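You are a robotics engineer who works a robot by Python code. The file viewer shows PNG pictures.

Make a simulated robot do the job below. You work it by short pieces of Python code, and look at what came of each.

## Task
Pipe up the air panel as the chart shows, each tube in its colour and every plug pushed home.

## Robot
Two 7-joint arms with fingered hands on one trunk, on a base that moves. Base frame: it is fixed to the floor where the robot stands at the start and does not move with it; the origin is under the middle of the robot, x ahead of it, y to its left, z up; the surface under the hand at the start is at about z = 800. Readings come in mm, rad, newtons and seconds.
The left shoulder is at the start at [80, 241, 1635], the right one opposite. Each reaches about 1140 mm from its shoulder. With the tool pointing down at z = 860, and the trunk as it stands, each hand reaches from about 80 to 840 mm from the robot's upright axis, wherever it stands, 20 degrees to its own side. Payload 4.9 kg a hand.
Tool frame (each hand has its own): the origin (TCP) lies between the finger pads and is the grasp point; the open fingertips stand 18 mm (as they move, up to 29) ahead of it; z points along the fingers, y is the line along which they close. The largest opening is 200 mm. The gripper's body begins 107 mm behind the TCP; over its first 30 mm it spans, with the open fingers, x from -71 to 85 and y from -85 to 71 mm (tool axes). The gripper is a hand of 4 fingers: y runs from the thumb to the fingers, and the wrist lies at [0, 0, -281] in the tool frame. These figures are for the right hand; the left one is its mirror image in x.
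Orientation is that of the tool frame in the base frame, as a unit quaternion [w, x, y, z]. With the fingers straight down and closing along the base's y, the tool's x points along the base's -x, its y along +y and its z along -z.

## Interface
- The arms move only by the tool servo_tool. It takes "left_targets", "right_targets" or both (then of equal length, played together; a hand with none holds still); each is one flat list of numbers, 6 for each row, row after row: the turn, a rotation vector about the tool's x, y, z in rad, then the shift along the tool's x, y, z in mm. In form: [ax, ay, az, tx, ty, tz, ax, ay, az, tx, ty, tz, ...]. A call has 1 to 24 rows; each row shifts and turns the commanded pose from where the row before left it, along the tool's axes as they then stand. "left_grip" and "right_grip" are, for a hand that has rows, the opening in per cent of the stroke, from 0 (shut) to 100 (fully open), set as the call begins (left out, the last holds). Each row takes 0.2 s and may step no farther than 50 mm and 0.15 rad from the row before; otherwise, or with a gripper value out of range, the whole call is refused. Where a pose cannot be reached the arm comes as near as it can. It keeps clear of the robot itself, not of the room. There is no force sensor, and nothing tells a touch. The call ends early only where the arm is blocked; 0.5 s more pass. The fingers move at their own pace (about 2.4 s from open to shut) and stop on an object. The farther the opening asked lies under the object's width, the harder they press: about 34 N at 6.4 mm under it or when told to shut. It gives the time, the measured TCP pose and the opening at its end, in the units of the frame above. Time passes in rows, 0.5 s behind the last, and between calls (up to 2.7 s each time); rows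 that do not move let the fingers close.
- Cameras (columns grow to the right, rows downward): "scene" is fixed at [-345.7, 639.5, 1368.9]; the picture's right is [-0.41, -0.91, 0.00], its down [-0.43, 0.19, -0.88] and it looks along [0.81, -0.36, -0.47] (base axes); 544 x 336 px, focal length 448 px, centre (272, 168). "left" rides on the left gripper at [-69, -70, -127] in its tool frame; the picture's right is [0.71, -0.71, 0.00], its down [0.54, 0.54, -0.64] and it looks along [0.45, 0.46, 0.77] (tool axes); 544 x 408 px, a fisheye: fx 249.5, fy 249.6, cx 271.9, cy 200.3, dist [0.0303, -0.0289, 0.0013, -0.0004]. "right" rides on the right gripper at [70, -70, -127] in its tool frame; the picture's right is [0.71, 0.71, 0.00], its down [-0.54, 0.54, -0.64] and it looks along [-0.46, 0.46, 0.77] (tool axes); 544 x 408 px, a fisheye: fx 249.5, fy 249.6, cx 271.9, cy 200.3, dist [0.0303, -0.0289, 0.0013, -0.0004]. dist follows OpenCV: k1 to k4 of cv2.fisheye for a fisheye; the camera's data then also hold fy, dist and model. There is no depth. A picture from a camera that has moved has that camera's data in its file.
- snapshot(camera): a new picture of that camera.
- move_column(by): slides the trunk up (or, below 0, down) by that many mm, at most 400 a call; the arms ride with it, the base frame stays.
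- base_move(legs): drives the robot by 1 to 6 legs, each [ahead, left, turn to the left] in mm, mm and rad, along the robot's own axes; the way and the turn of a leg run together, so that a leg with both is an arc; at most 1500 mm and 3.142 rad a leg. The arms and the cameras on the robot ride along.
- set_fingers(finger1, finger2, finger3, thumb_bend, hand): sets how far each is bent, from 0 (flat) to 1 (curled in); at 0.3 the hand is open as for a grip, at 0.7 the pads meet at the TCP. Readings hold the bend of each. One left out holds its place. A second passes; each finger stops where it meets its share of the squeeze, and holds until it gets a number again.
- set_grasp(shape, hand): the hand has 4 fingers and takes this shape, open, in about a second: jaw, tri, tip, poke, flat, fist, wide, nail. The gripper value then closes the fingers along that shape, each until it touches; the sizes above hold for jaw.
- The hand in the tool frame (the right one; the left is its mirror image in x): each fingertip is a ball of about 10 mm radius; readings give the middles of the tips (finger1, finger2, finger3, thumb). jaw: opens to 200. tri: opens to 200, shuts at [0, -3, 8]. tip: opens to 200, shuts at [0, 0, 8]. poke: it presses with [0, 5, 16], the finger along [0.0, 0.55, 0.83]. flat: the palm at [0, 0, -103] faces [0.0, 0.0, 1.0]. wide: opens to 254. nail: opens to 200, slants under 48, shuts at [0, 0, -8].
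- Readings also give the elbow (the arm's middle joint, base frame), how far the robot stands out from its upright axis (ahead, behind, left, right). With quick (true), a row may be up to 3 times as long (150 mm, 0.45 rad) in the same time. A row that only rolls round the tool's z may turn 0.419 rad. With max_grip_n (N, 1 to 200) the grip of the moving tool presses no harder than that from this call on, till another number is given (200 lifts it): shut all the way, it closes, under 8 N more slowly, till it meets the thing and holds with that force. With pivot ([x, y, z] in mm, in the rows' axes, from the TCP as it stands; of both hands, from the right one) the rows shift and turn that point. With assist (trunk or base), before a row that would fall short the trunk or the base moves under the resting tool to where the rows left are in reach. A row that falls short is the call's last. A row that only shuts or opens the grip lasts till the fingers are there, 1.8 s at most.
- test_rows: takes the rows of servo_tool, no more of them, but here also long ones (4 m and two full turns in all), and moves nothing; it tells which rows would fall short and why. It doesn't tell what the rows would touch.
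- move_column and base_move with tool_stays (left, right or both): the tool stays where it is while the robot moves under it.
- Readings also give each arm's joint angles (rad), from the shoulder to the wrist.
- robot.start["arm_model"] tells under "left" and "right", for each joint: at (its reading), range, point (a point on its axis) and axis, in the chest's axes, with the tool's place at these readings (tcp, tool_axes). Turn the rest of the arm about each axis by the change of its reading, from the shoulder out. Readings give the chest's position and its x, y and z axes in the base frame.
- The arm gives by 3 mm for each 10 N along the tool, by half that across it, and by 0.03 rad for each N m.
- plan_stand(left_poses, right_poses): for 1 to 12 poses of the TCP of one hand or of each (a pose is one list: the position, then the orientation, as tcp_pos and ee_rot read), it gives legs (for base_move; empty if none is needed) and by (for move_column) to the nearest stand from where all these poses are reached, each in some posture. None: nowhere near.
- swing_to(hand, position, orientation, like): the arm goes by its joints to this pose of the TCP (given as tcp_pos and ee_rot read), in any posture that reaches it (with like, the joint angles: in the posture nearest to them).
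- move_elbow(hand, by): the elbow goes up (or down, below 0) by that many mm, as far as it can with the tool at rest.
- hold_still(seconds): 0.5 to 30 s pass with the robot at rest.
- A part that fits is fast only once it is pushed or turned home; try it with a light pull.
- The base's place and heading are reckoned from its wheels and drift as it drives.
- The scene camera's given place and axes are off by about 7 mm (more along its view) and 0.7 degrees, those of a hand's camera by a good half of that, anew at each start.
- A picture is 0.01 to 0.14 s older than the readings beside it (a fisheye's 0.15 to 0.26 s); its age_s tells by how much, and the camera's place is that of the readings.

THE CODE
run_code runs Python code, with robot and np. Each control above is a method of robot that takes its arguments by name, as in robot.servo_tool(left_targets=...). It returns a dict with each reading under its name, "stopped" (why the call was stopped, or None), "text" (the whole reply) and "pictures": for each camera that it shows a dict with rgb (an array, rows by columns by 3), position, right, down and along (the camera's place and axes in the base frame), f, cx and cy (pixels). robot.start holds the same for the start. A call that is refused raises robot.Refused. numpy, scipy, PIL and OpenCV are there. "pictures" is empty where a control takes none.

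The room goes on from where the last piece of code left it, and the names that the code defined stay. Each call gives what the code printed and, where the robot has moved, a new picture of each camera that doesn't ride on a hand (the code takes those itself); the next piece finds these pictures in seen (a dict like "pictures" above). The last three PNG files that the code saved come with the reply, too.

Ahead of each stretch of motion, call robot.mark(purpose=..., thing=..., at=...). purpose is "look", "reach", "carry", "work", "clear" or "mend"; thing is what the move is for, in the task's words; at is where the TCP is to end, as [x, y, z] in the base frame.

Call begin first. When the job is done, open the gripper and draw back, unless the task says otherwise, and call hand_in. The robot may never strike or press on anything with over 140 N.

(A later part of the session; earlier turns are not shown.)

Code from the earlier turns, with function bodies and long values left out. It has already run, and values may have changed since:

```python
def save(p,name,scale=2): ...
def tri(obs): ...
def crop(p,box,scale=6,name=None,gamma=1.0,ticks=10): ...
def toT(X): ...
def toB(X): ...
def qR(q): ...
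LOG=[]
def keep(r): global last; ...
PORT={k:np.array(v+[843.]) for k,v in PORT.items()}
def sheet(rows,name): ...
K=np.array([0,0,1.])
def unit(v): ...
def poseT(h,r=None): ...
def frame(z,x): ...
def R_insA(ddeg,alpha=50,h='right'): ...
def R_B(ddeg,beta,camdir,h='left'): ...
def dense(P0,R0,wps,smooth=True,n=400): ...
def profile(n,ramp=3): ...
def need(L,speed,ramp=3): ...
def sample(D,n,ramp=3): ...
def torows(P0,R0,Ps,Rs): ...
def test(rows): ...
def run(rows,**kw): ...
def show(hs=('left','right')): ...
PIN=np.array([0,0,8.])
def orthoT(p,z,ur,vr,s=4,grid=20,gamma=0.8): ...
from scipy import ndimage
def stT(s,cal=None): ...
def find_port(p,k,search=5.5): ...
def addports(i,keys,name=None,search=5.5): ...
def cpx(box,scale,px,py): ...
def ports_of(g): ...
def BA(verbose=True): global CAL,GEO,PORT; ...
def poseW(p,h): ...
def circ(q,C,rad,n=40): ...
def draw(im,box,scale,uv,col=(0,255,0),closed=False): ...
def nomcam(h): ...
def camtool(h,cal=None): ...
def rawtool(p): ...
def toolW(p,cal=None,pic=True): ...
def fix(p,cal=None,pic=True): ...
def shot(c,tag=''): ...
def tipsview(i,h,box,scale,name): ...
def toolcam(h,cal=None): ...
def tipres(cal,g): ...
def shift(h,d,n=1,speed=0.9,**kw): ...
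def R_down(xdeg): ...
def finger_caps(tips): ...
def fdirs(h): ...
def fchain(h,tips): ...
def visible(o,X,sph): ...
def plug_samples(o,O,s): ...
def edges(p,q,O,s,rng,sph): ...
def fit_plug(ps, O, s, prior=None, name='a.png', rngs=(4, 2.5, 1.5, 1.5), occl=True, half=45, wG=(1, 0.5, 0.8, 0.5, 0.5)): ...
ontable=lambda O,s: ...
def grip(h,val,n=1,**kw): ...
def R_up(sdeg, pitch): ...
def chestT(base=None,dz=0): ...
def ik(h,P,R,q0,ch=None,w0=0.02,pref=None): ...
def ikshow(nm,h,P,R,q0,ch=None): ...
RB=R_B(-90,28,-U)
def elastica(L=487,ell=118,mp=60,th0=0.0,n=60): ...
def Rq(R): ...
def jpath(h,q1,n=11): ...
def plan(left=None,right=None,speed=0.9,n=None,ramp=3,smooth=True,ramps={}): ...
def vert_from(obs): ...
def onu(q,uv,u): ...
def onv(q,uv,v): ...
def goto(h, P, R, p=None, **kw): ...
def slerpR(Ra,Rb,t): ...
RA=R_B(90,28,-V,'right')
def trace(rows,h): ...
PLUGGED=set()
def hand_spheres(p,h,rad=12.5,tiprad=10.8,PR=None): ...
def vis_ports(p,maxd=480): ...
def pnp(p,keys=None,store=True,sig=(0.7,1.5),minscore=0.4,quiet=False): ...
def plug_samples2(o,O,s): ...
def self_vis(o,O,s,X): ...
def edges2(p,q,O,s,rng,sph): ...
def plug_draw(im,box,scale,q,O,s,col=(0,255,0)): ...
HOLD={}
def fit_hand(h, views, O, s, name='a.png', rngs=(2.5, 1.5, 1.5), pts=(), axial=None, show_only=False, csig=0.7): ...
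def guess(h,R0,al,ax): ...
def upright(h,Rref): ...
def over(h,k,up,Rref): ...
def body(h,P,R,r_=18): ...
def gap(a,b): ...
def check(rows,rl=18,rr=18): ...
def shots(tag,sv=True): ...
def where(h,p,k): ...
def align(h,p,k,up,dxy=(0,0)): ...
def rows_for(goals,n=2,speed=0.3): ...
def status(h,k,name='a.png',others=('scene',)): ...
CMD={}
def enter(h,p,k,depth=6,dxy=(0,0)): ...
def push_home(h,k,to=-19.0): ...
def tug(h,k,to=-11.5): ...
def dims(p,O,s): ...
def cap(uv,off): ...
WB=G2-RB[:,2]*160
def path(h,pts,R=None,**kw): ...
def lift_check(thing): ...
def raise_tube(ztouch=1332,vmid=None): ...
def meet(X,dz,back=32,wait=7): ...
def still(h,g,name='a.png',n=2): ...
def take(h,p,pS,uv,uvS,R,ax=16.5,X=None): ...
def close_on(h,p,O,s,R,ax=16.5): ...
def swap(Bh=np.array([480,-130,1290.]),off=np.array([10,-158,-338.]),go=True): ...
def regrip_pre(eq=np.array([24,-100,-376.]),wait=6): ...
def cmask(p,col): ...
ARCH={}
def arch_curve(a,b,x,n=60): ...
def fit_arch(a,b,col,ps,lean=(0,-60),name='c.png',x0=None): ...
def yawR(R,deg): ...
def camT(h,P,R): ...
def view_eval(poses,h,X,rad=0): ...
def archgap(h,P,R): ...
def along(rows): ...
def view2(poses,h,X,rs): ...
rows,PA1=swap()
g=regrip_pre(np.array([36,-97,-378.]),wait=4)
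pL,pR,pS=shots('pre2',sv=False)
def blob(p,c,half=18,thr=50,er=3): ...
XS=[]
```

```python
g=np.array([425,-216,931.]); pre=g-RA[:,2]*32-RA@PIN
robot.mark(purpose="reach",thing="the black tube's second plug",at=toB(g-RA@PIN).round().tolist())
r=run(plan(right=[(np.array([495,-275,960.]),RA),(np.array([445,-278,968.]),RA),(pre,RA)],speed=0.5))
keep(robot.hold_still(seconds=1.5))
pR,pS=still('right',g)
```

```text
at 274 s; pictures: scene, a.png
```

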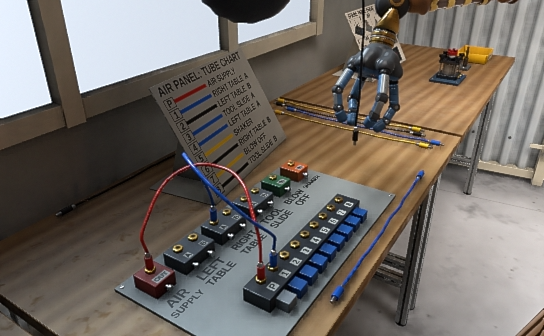

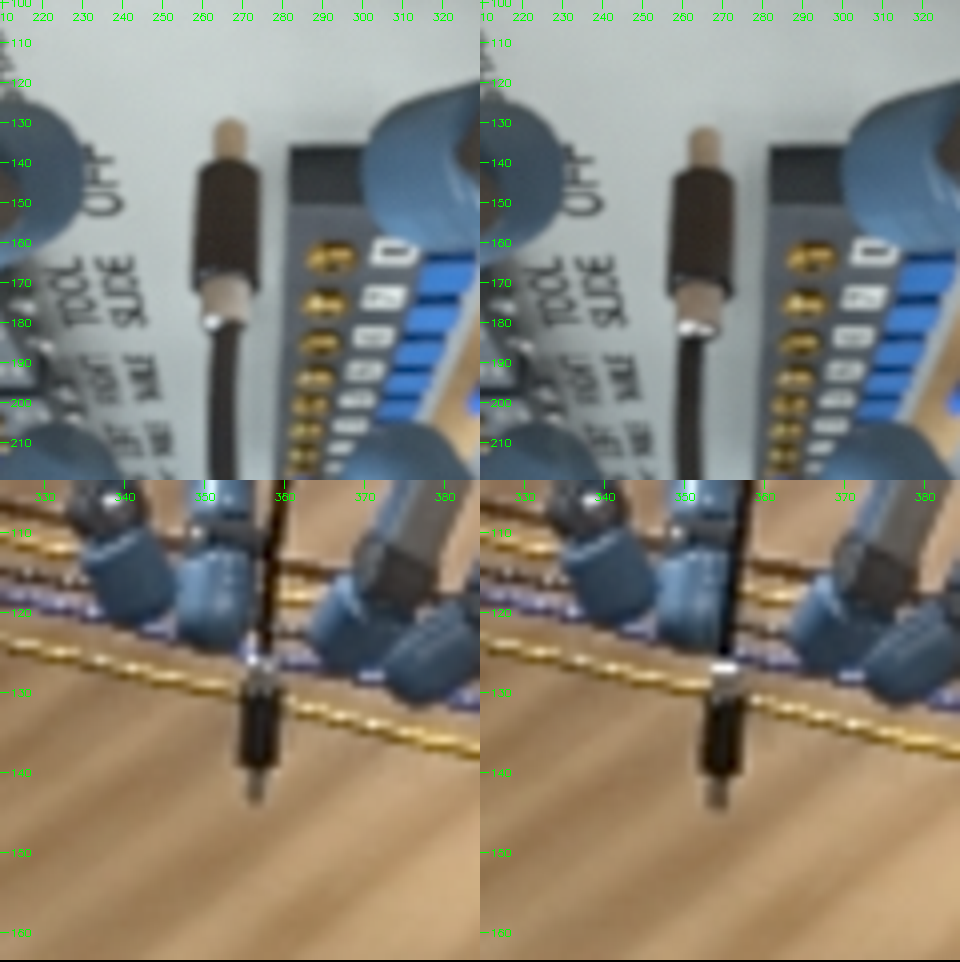

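```python
O,s=take('right',pR,pS,(265,158),(354.7,135),RA)
p=close_on('right',pR,O+[-0.5,-0.5,0],s,RA)
pL,pR,pS=shots('both held bk1',sv=False)
fit_arch('P','AS','red',[pL,pS,LOG[-6] if LOG[-6]['cam']=='right' else pR],lean=(0,-20),name=None)
x0=np.r_[30,60,PORT['1']+[30,40,170],[480,290,1090],PORT['RA']+[0,60,220]]
fit_arch('1','RA','blue',[pL,pS,[q for q in LOG if q['tag']=='pre2' and q['cam']=='right'][-1]],x0=x0,name='c.png')
```

```text
tri [ 427.1 -216.3  928.2] [array([-0.8,  0.4]), array([0.3, 0.1])]
plug O [ 426.36 -215.49  915.6 ] s [-0.023  0.013 -1.   ] sd [0.12 0.47 0.31] [1.5 0.9] n [37, 37] cost 10.7
right width 12.1 [[13.5, 0.2, 7.0], [1.1, 11.5, 6.4], [-12.2, 0.5, 7.3], [0.5, -12.1, 7.7]]
right O [ 2.33 -2.48 23.1 ] s [ 0.119 -0.137  0.983] tilt 10.5 tip [ 3.88 -4.26 35.88] sd tip [0.46 0.44 0.72] sd ang [0.7 0.6] axial 16.2 off [ 0.3 -0.  -0. ] n [34]
[[387, 246, 880], [413, 228, 943], [456, 196, 972], [492, 173, 982], [514, 176, 985], [525, 205, 986], [533, 252, 985], [541, 300, 980], [552, 330, 964], [561, 336, 930]]
[[388, 208, 880], [386, 199, 859], [389, 201, 883], [404, 223, 931], [435, 251, 983], [476, 268, 1021], [520, 260, 1036], [556, 231, 1025], [572, 193, 990], [570, 165, 936]]
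at 277 s; pictures: scene, a.png, b.png, c.png
```

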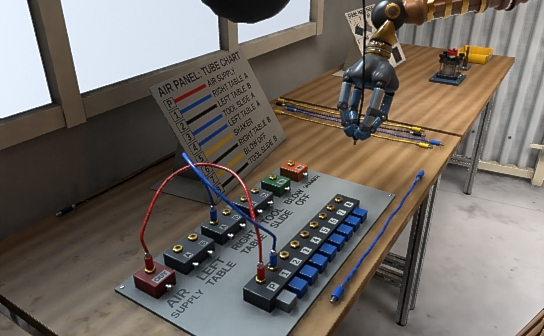

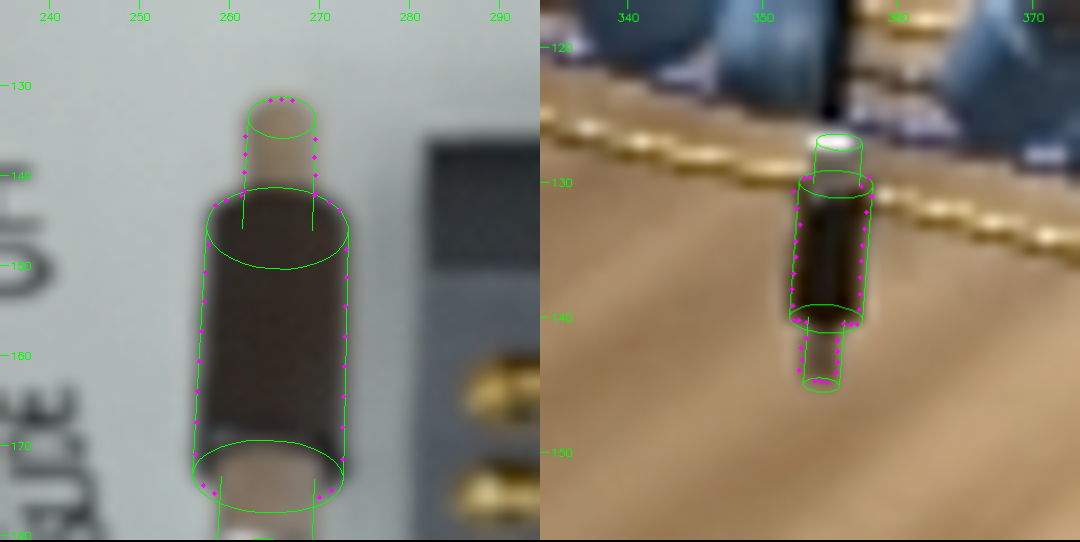

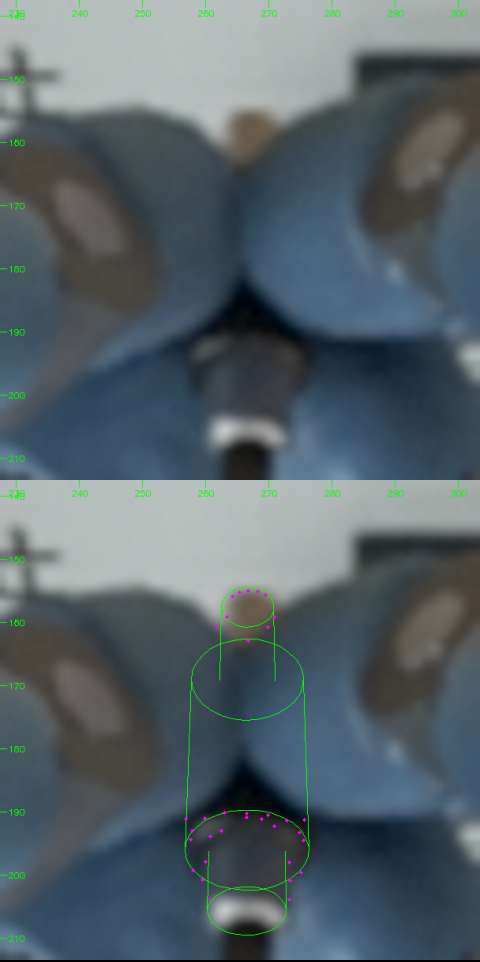

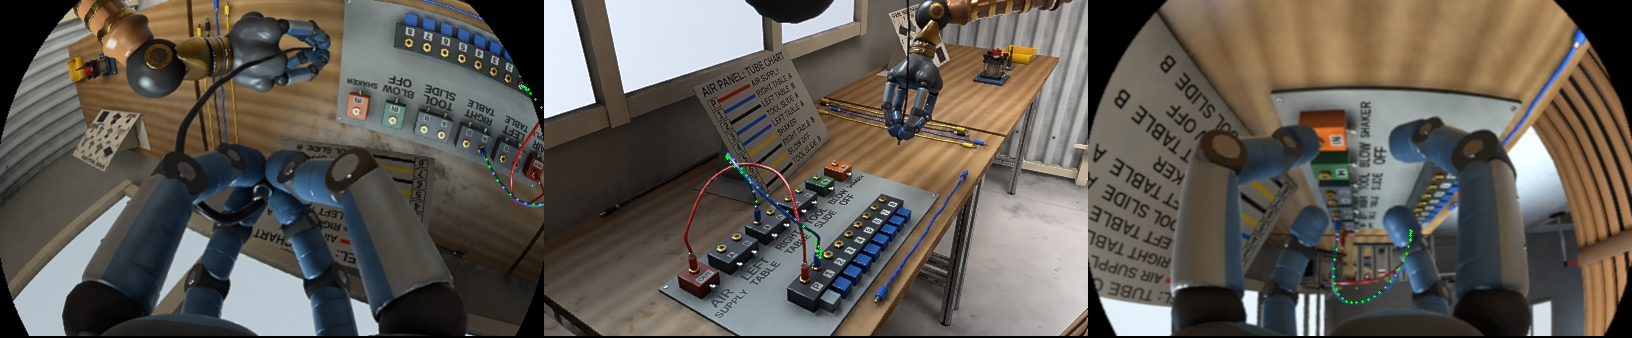

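```python
ARCH[('1','RA')]=ARCH[('1','RA')][10:]
def options(kl,kr,yls,yrs):
  for yl in yls:
    for yr in yrs:
      ps={'left':over('left',kl,20,yawR(RB,yl)),'right':over('right',kr,20,yawR(RA,yr))}
      print(yl,yr,'L sees R',view_eval(ps,'left',PORT[kr]+K*23),'R sees L',view_eval(ps,'right',PORT[kl]+K*23),'gap',round(gap(body('left',*ps['left']),body('right',*ps['right']))),list(archgap('left',*ps['left']).values()),list(archgap('right',*ps['right']).values()))
options('LB','2',(0,-80,-90,-100),(0,-80,-90,-100))
PL,RL=over('left','LB',20,yawR(RB,-90)); PR,RR=over('right','2',20,yawR(RA,-85))
wl=[(np.array([545,70,1200.]),slerpR(RB,RL,0.55)),(np.array([608,212,1070.]),RL),(np.array([600,220,945.]),RL),(PL,RL)]
wr=[(np.array([400,-90,945.]),slerpR(RA,RR,0.4)),(np.array([376,70,930.]),slerpR(RA,RR,0.9)),(PR,RR)]
rows=plan(left=wl,right=wr,speed=0.85); check(rows); along(rows); test(rows)
```

```text
0 0 L sees R (190, -10, [188, -80]) R sees L (289, 5, [104, 203]) gap 30 [-19, -57] [11, 12]
0 -80 L sees R (190, -8, [188, -80]) R sees L (341, 5, [284, 263]) gap 33 [-19, -57] [12, 5]
0 -90 L sees R (190, -12, [188, -80]) R sees L (338, -7, [307, 261]) gap 31 [-19, -57] [10, 10]
0 -100 L sees R (190, -8, [188, -80]) R sees L (334, 0, [331, 256]) gap 28 [-19, -57] [10, 11]
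-80 0 L sees R (289, 3, [106, 165]) R sees L (289, 6, [104, 203]) gap 74 [-6, -39] [11, 12]
-80 -80 L sees R (289, 4, [106, 165]) R sees L (341, 5, [284, 263]) gap 92 [-6, -39] [12, 5]
-80 -90 L sees R (289, 3, [106, 165]) R sees L (338, -7, [307, 261]) gap 92 [-6, -39] [10, 10]
-80 -100 L sees R (289, 3, [106, 165]) R sees L (334, 0, [331, 256]) gap 90 [-6, -39] [10, 11]
-90 0 L sees R (299, 4, [120, 189]) R sees L (289, 6, [104, 203]) gap 74 [-1, -40] [11, 12]
-90 -80 L sees R (299, 4, [120, 189]) R sees L (341, 5, [284, 263]) gap 92 [-1, -40] [12, 5]
-90 -90 L sees R (299, 4, [120, 189]) R sees L (338, -7, [307, 261]) gap 92 [-1, -40] [10, 10]
-90 -100 L sees R (299, 4, [120, 189]) R sees L (334, 0, [331, 256]) gap 90 [-1, -40] [10, 11]
-100 0 L sees R (307, 0, [136, 209]) R sees L (289, 6, [104, 203]) gap 72 [5, -40] [11, 12]
-100 -80 L sees R (307, 0, [136, 209]) R sees L (341, 5, [284, 263]) gap 91 [5, -40] [12, 5]
-100 -90 L sees R (307, 0, [136, 209]) R sees L (338, -7, [307, 261]) gap 91 [5, -40] [10, 10]
-100 -100 L sees R (307, 0, [136, 209]) R sees L (334, 0, [331, 256]) gap 86 [5, -40] [10, 11]
dist [366, 357, 345, 334, 326, 332, 333, 299, 247, 196] gap [167, 175, 182, 182, 185, 199, 207, 182, 147, 101]
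left arch gap [391, 350, 295, 242, 184, 127, 73, 25, -5, -30]
right arch gap [361, 334, 294, 254, 216, 183, 149, 110, 56, 13]
20 rows; every row is in reach
left fingertips at the last pose, as now bent (base frame): [[345.0, 493.0, 895.0], [357.0, 478.0, 895.0], [371.0, 488.0, 892.0], [362.0, 502.0, 892.0]]
right fingertips at the last pose, as now bent (base frame): [[222.0, 353.0, 894.0], [236.0, 363.0, 897.0], [247.0, 350.0, 897.0], [234.0, 338.0, 894.0]]
at 277 s; pictures: scene
```

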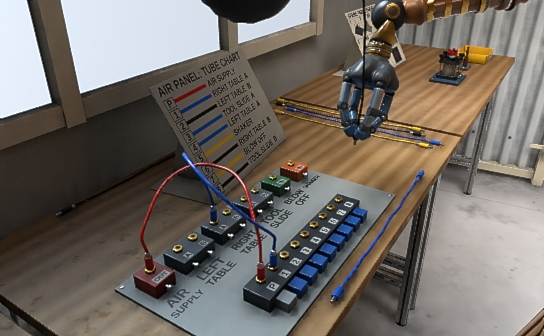

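```python
PL,RL=over('left','LB',20,yawR(RB,-88)); PR,RR=over('right','2',20,yawR(RA,-78))
wl=[(np.array([550,70,1200.]),slerpR(RB,RL,0.55)),(np.array([618,212,1070.]),RL),(np.array([612,220,940.]),RL),(PL,RL)]
wr=[(np.array([402,-90,945.]),slerpR(RA,RR,0.4)),(np.array([378,70,930.]),slerpR(RA,RR,0.9)),(PR,RR)]
rows=plan(left=wl,right=wr,speed=0.85); check(rows)
robot.mark(purpose="carry",thing="black tube to port 2 and LEFT TABLE B",at=toB(PL).round().tolist())
r=run(rows)
pL,pR,pS=shots('hover bk1'); pnp(pL); pnp(pR); show()
```

```text
dist [366, 357, 345, 334, 328, 336, 336, 299, 253, 197] gap [167, 175, 182, 182, 188, 205, 213, 186, 158, 103]
pnp 192 left [-0.37  0.84  0.42] [0.  0.2 0.3] {'2': 0.13, 'LA': 0.09, 'RB': 0.22, 'TA': 0.31}
pnp 193 right [-1.34 -0.74 -1.13] [-0.3  0.1 -0.5] {'2': 0.1, '6': 0.36, '7': 0.07, '8': 0.19}
left [568.  222.5 900.2] z [-0.2   -0.036 -0.979] x [ 0.716 -0.687 -0.121] q [0.817, 0.864, -1.733, 1.234, 1.061, -1.382, -1.777] elb [ 282.  415. 1341.] [0.69, 0.69, 0.69, 0.68] [[-14.2, 1.0, 8.4], [1.2, 13.2, 8.4], [12.2, -1.2, 7.7], [-0.1, -12.2, 7.0]]
right [386.2 170.5 902.7] z [ 0.179  0.058 -0.982] x [-0.83   0.544 -0.119] q [1.379, -0.283, -2.11, 1.445, -0.325, -1.417, -0.244] elb [  35. -136. 1210.] [0.69, 0.7, 0.7, 0.67] [[13.5, 0.2, 7.0], [1.1, 11.5, 6.4], [-12.2, 0.5, 7.3], [0.5, -12.6, 5.9]]
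t 282.2 base [-49.8 -48.4] 0.0108 chest z 1633.9
at 282 s; pictures: scene, left.png, right.png, scene.png
```

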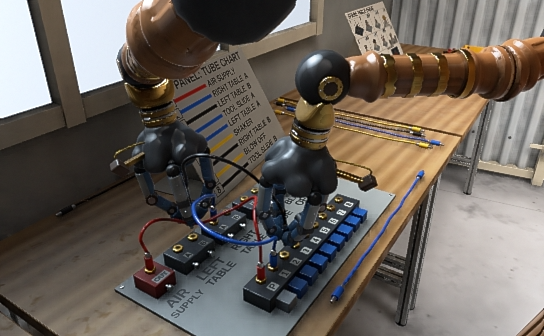

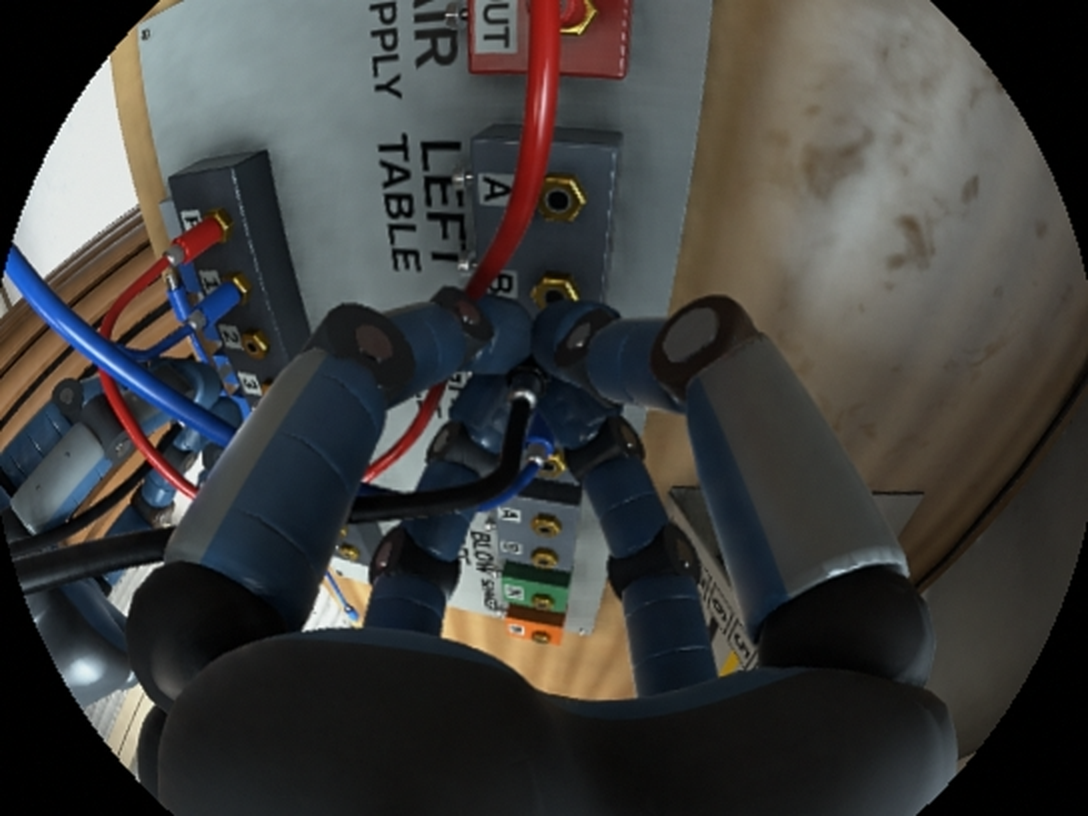

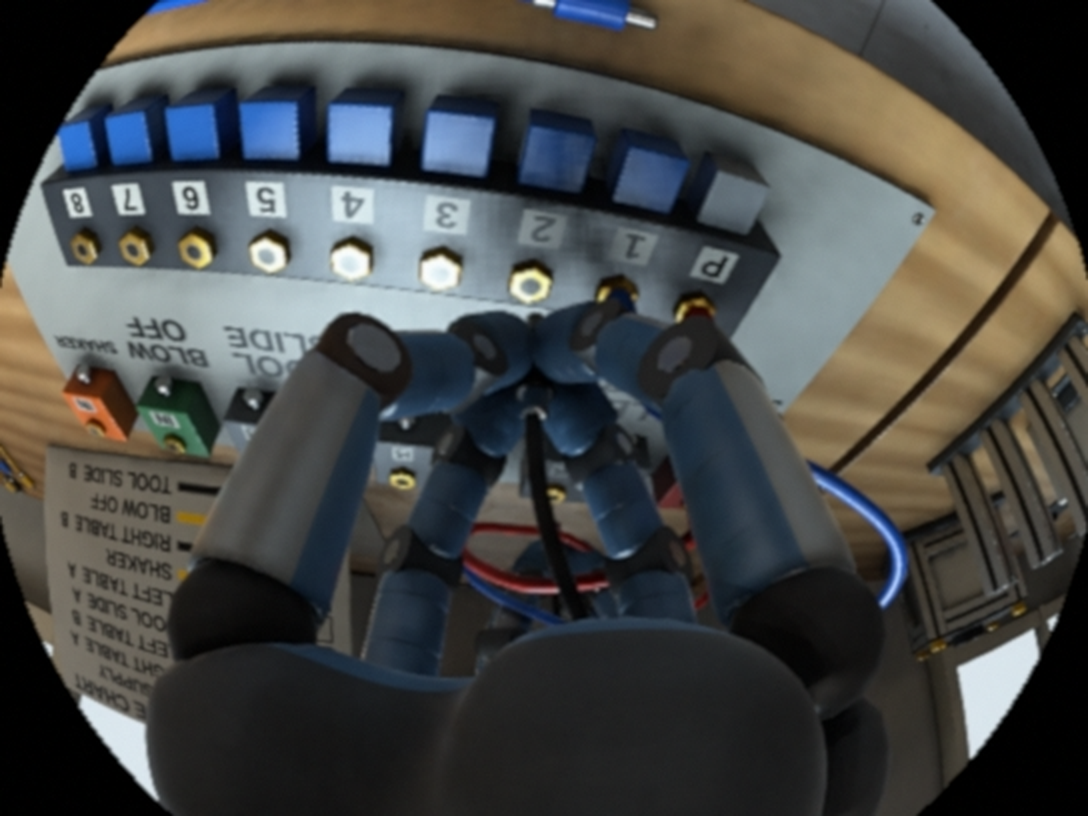

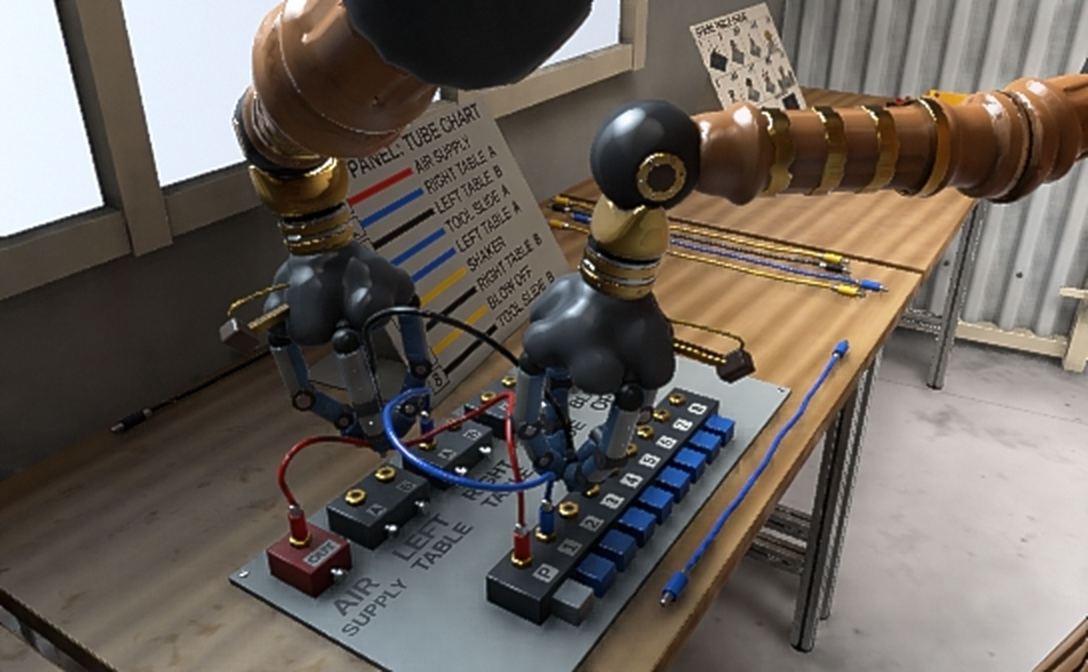

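```python
H0=dict(HOLD)
fit_hand('left',[(pL,pL),(pR,pL),(pS,pL)],*HOLD['left'],axial=16.5,name='a.png')
fit_hand('right',[(pR,pR),(pL,pR),(pS,pR)],*HOLD['right'],axial=16.5,name='b.png')
where('left',pL,'LB'); where('right',pR,'2')
```

```text
left O [ 2.11 -1.3  23.75] s [ 0.141 -0.116  0.983] tilt 10.5 tip [ 3.94 -2.81 36.53] sd tip [0.54 0.57 0.3 ] sd ang [0.8 1. ] axial 16.3 off [-0.8 -0.1  0.1] n [26, 28, 12]
right O [ 2.34 -1.78 22.9 ] s [ 0.114 -0.125  0.986] tilt 9.7 tip [ 3.83 -3.4  35.71] sd tip [0.26 0.32 0.2 ] sd ang [0.5 0.6] axial 16.4 off [ 0.2 -0.8 -0.1] n [32, 27, 38]
left LB tip-port [ 0.64  0.05 18.27] lean deg (u,v) [-1.  -2.8]
right 2 tip-port [-0.95  1.7  20.57] lean deg (u,v) [0.9 0.9]
at 282 s; pictures: a.png, b.png
```

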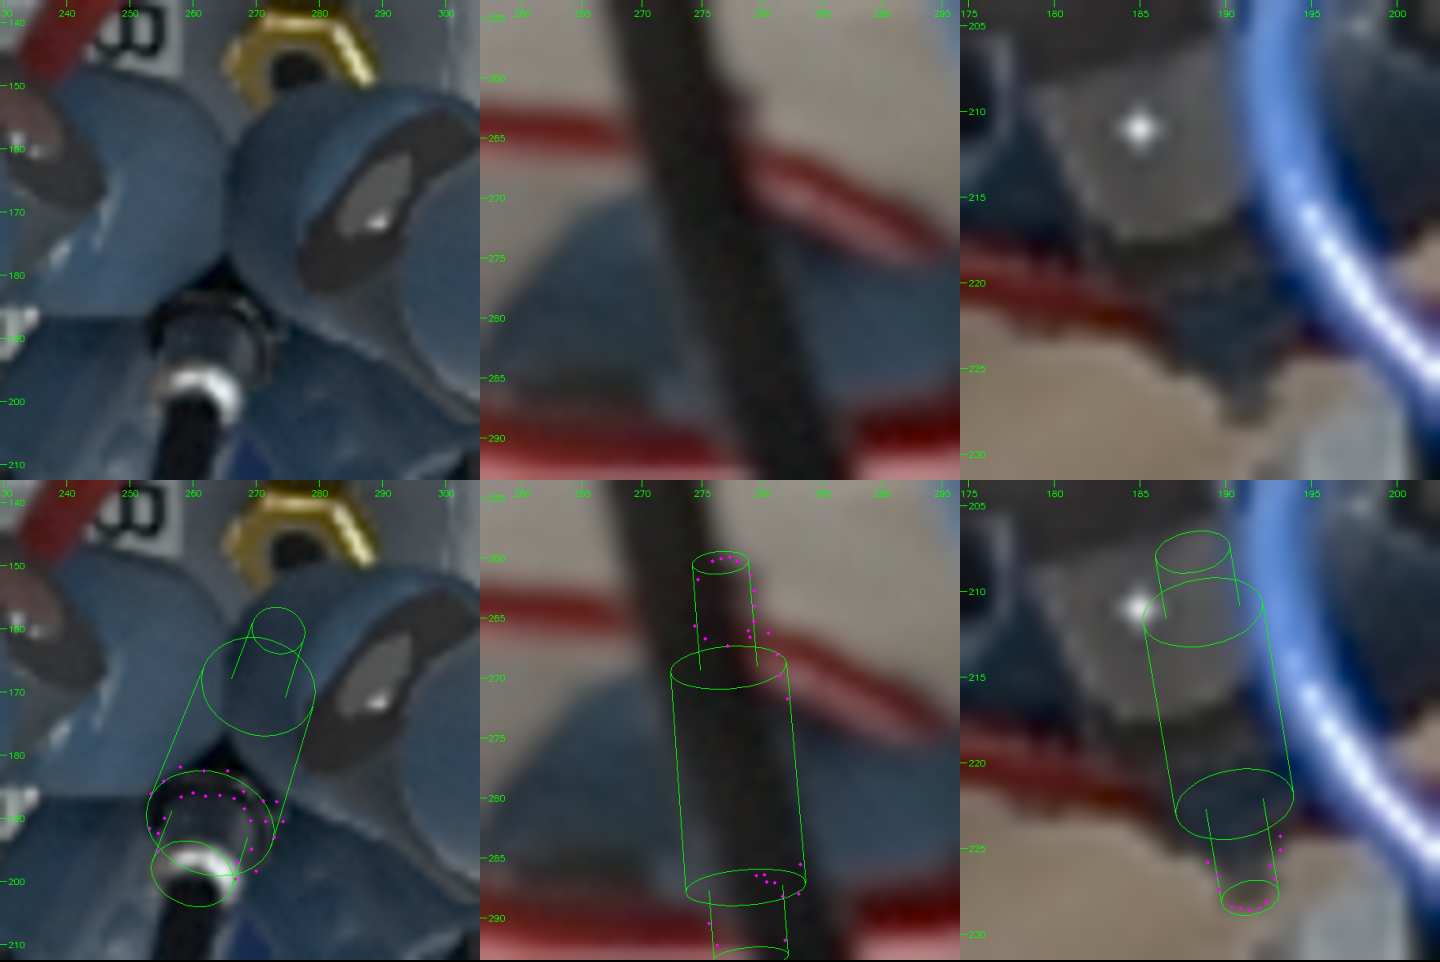

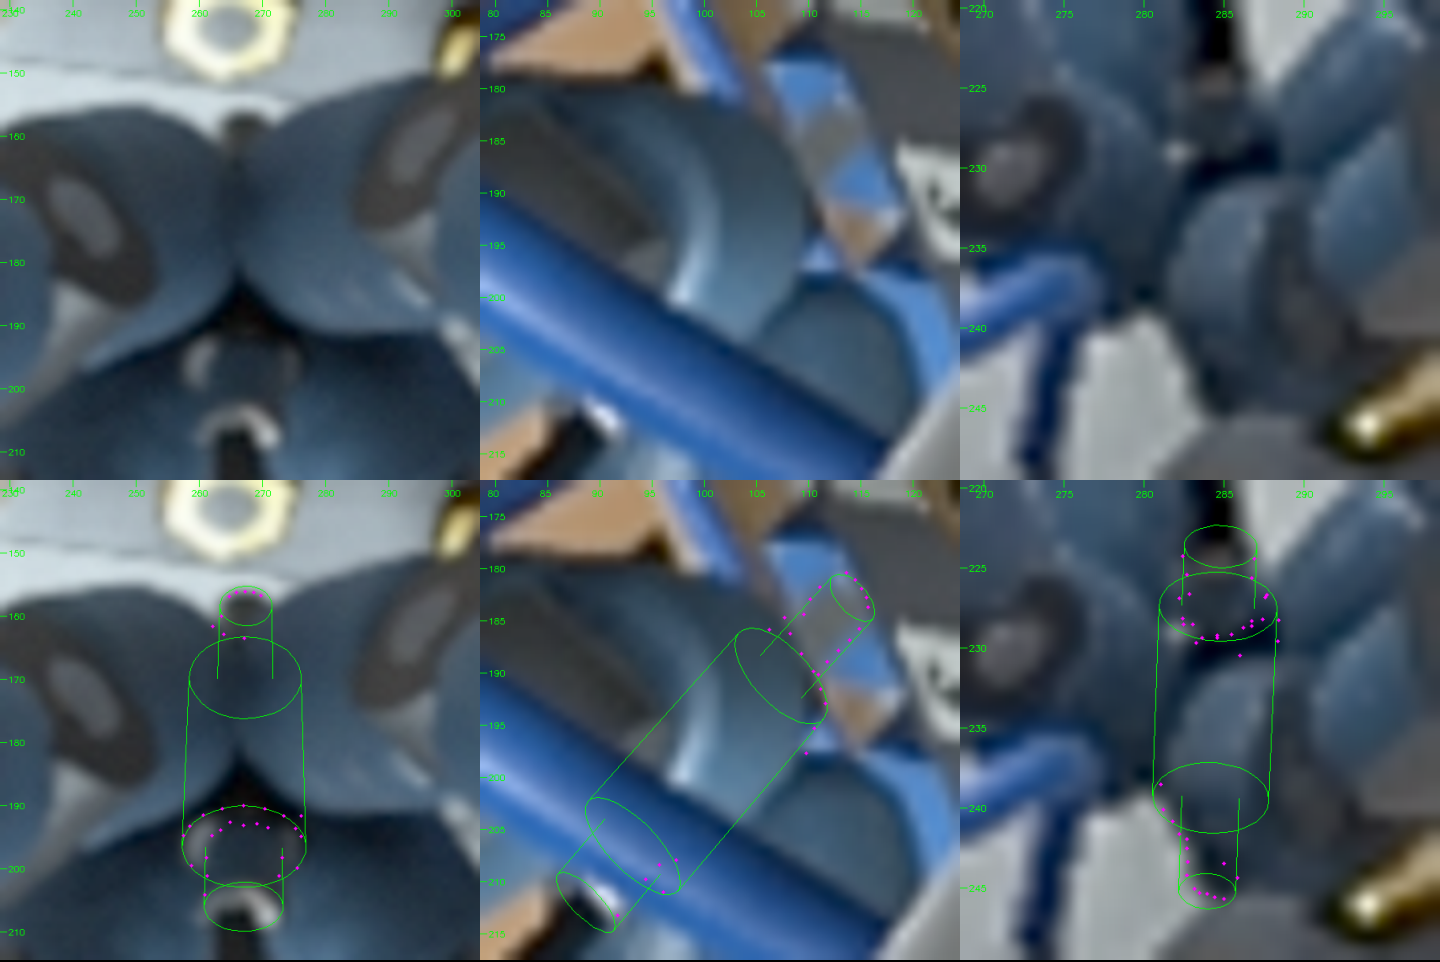

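```python
def enter2(goals,depth=6):
    # goals: {hand:(picture,port)}
    A={h:align(h,p,k,3) for h,(p,k) in goals.items()}; h0=next(iter(goals))
    robot.mark(purpose="work",thing="plugs into ports "+" and ".join(k for p,k in goals.values()),at=toB(A[h0][2]-16*K).round().tolist())
    n=max([2]+[int(np.ceil(np.linalg.norm(a[2]-a[0])/9)) for a in A.values()]); rows={}; m=3
    for h,(P0,R0,P,R) in A.items():
        Ps,Rs=sample(dense(P0,R0,[(P,R)]),n,1.2)
        Ps=np.vstack([Ps,[P-K*(3+depth)*(i+1)/m for i in range(m)]]); Rs=list(Rs)+[R]*m; CMD[h]=-depth
        rows[h]=torows(P0,R0,Ps,Rs)
    return run(rows)
def shift2(ds,n):
    return run({h:np.tile(np.r_[0,0,0,poseT(h)[1].T@np.asarray(d,float)/n],(n,1)) for h,d in ds.items()})
def home2(ks,to=-19.0,back=-11.5):
    shift2({h:[0,0,to-CMD[h]] for h in ks},3)
    for h,k in ks.items():
        p=shot(h,'home '+k); pnp(p,quiet=True,store=False); where(h,p,k); CMD[h]=to
    shift2({h:[0,0,back-to] for h in ks},2)
    for (h,k),nm in zip(ks.items(),('a.png','b.png')):
        CMD[h]=back; status(h,k,name=nm,others=())
r=enter2({'left':(pL,'LB'),'right':(pR,'2')})
status('left','LB',name='a.png',others=('right','scene')); status('right','2',name='b.png',others=('left','scene'))
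```

```text
left LB tip-port [ 0.37 -0.88 -3.2 ] lean deg (u,v) [-0.  -0.1]
[[-14.2, 1.0, 8.4], [1.2, 13.2, 8.4], [12.2, -1.2, 7.7], [-0.1, -12.2, 7.0]] 9.0
right 2 tip-port [ 0.26 -0.43 -3.25] lean deg (u,v) [ 0.1 -0.3]
[[13.5, 0.2, 7.0], [1.1, 11.5, 6.4], [-12.2, 0.5, 7.3], [0.5, -12.6, 5.9]] 12.2
at 284 s; pictures: scene, a.png, b.png
```

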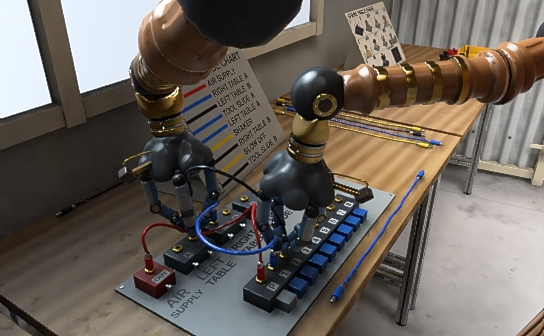

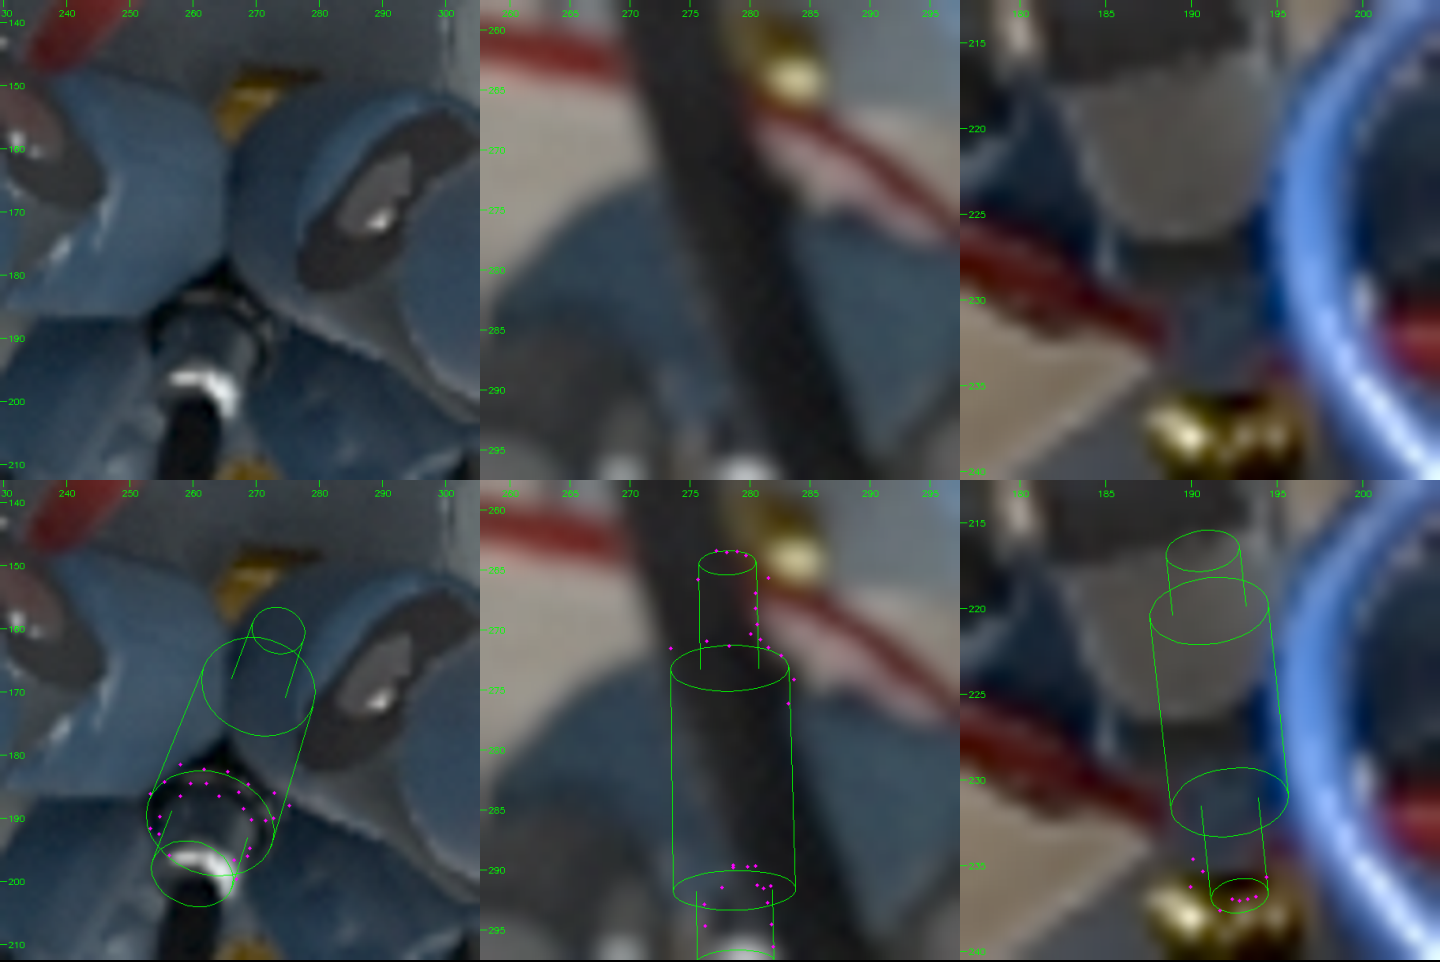

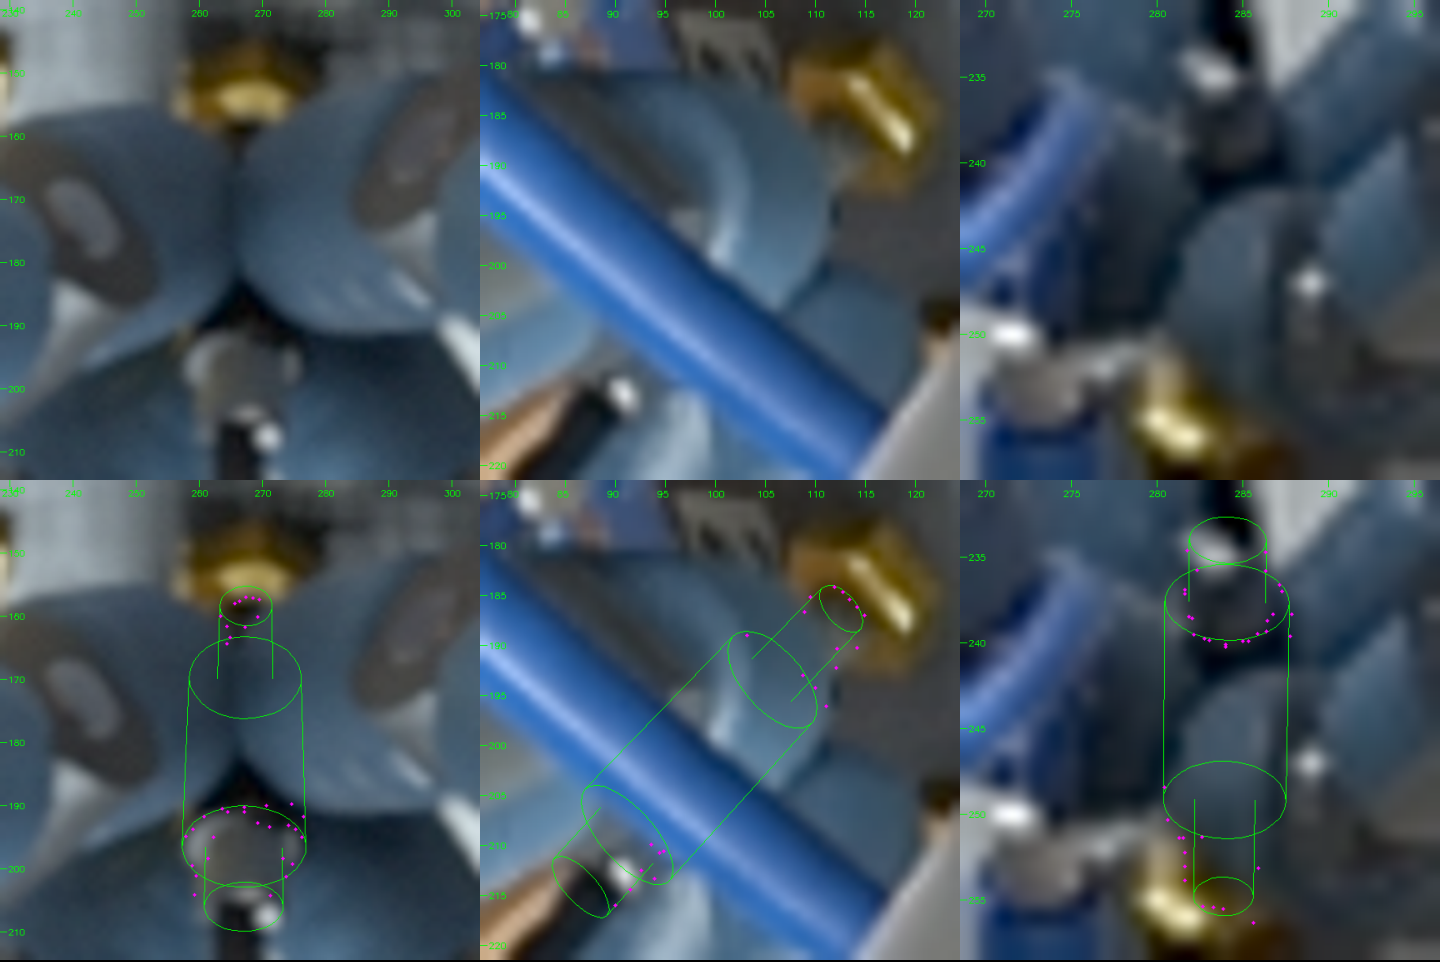

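```python
home2({'left':'LB','right':'2'},to=-20.5,back=-12.5)
```

```text
left LB tip-port [ -1.49  -1.06 -14.03] lean deg (u,v) [ 0.1 -0.1]
right 2 tip-port [  0.08  -1.1  -14.64] lean deg (u,v) [0.4 0. ]
left LB tip-port [ -1.83  -1.19 -13.35] lean deg (u,v) [-0.  -0.2]
[[-14.2, 1.0, 8.4], [0.1, 13.3, 8.4], [12.5, 0.5, 8.3], [-0.1, -12.2, 7.0]] 9.2
right 2 tip-port [ -0.3   -0.2  -13.09] lean deg (u,v) [ 0.1 -0.1]
[[14.5, 0.0, 7.1], [0.9, 12.0, 7.6], [-12.2, 0.5, 7.3], [0.5, -12.6, 5.9]] 12.4
at 285 s; pictures: scene, a.png, b.png
```

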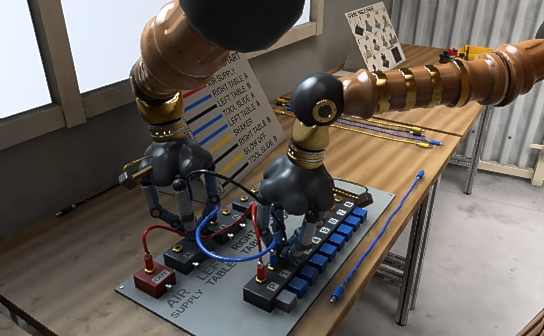

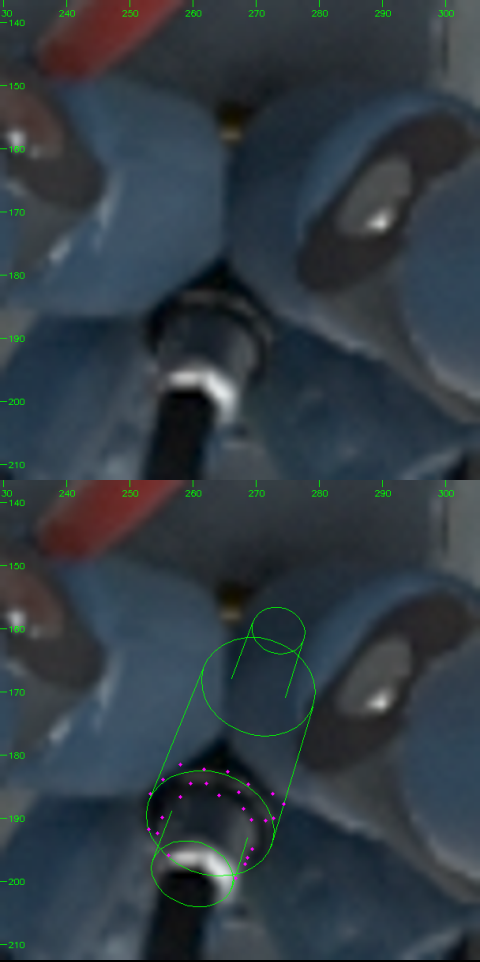

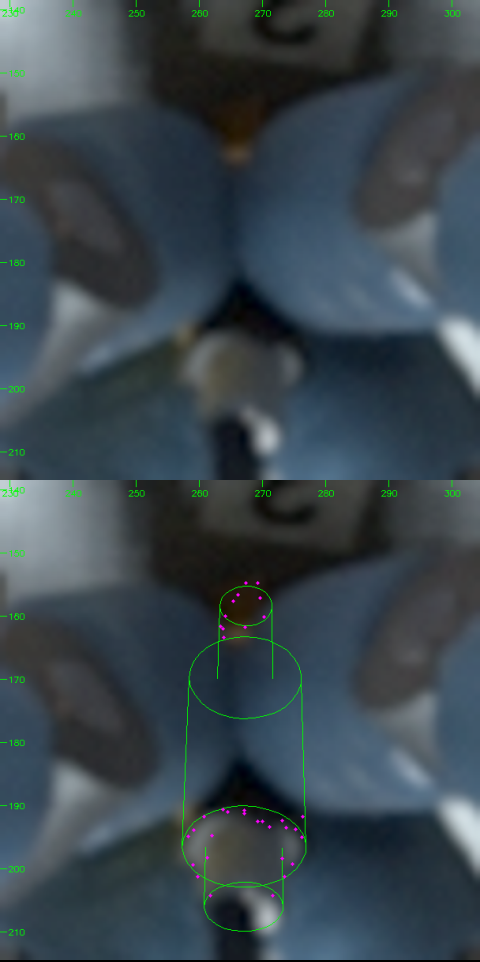

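```python
PLUGGED|={'LB','2'}
print([ (round(j['range'][0],2),round(j['range'][1],2)) for j in robot.start['arm_model']['right']['joints']] if 'joints' in robot.start['arm_model']['right'] else robot.start['arm_model']['right'])
P0,R0=poseT('left'); Pr,Rr=poseT('right')
Pp=np.array([289,-334,868.])
wl=[(P0+[3,0,35],R0),(P0+[45,0,110],R0),(np.array([615,200,1100.]),yawR(R0,5)),(np.array([550,0,1140.]),slerpR(R0,RB,0.6)),(WB,RB)]
wr=[(Pr+[-3,0,35],Rr),(Pr+[-40,-25,80],Rr),(np.array([320,-20,960.]),slerpR(Rr,R_down(270),0.35)),(np.array([295,-220,915.]),slerpR(Rr,R_down(270),0.8)),(Pp,R_down(270))]
rows=plan(left=wl,right=wr,speed=0.9); check(rows,34,34); test(rows)
```

```text
{'at': [0.14678, 0.41766, -0.48276, 1.62961, 0.20665, -1.99282, -1.18473], 'range': [[-1.8675, 1.8675], [-1.15192, 2.16421], [-2.56563, 2.56563], [0.03491, 2.56563], [-2.86234, 2.86234], [-2.00713, 2.00713], [-3.00197, 3.00197]], 'point': [[72.4, -242.3, 110.6], [72.9, -242.2, 0.3], [127.2, -250.1, -122.1], [290.0, -254.3, -392.7], [420.1, -210.6, -374.5], [656.4, -114.2, -257.6], [656.9, -114.1, -327.6]], 'axis': [[0.0044, 0.0008, -1.0], [-0.1462, -0.9893, -0.0014], [0.4052, -0.0586, -0.9123], [0.2894, -0.9384, 0.1888], [0.8419, 0.3433, 0.4164], [0.3767, -0.9263, 0.0023], [0.0077, 0.0007, -1.0]], 'slides': [False, False, False, False, False, False, False], 'tcp': [658.5, -114.0, -538.3], 'tool_axes': [[-1.0, -0.0001, -0.0077], [-0.0001, 1.0, 0.0007], [0.0077, 0.0007, -1.0]]}
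dist [187, 226, 298, 345, 372, 371, 360, 351, 331, 309, 297] gap [74, 113, 180, 208, 233, 233, 208, 184, 155, 132, 120]
22 rows; every row is in reach
left fingertips at the last pose, as now bent (base frame): [[517.0, 73.0, 1041.0], [532.0, 84.0, 1040.0], [523.0, 97.0, 1032.0], [508.0, 88.0, 1033.0]]
right fingertips at the last pose, as now bent (base frame): [[433.0, -138.0, 862.0], [416.0, -133.0, 862.0], [419.0, -116.0, 862.0], [436.0, -119.0, 863.0]]
at 285 s; pictures: scene
```

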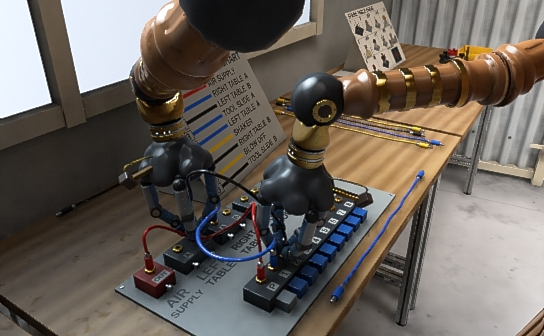

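```python
robot.mark(purpose="clear",thing="black tube in port 2 and LEFT TABLE B",at=toB([615,212,1060]).round().tolist())
run({h:np.zeros((1,6)) for h in('left','right')},left_grip=22,right_grip=22)
wl=[(P0+[3,0,35],R0),(P0+[42,0,105],R0),(np.array([615,212,1070.]),yawR(R0,3))]
wr=[(Pr+[-3,0,35],Rr),(Pr+[-40,-25,80],Rr),(np.array([322,0,960.]),slerpR(Rr,R_down(270),0.3))]
r=run(plan(left=wl,right=wr,speed=0.75))
pL,pR,pS=shots('clear bk1')
```

```text
at 290 s; pictures: scene, left.png, right.png, scene.png
```

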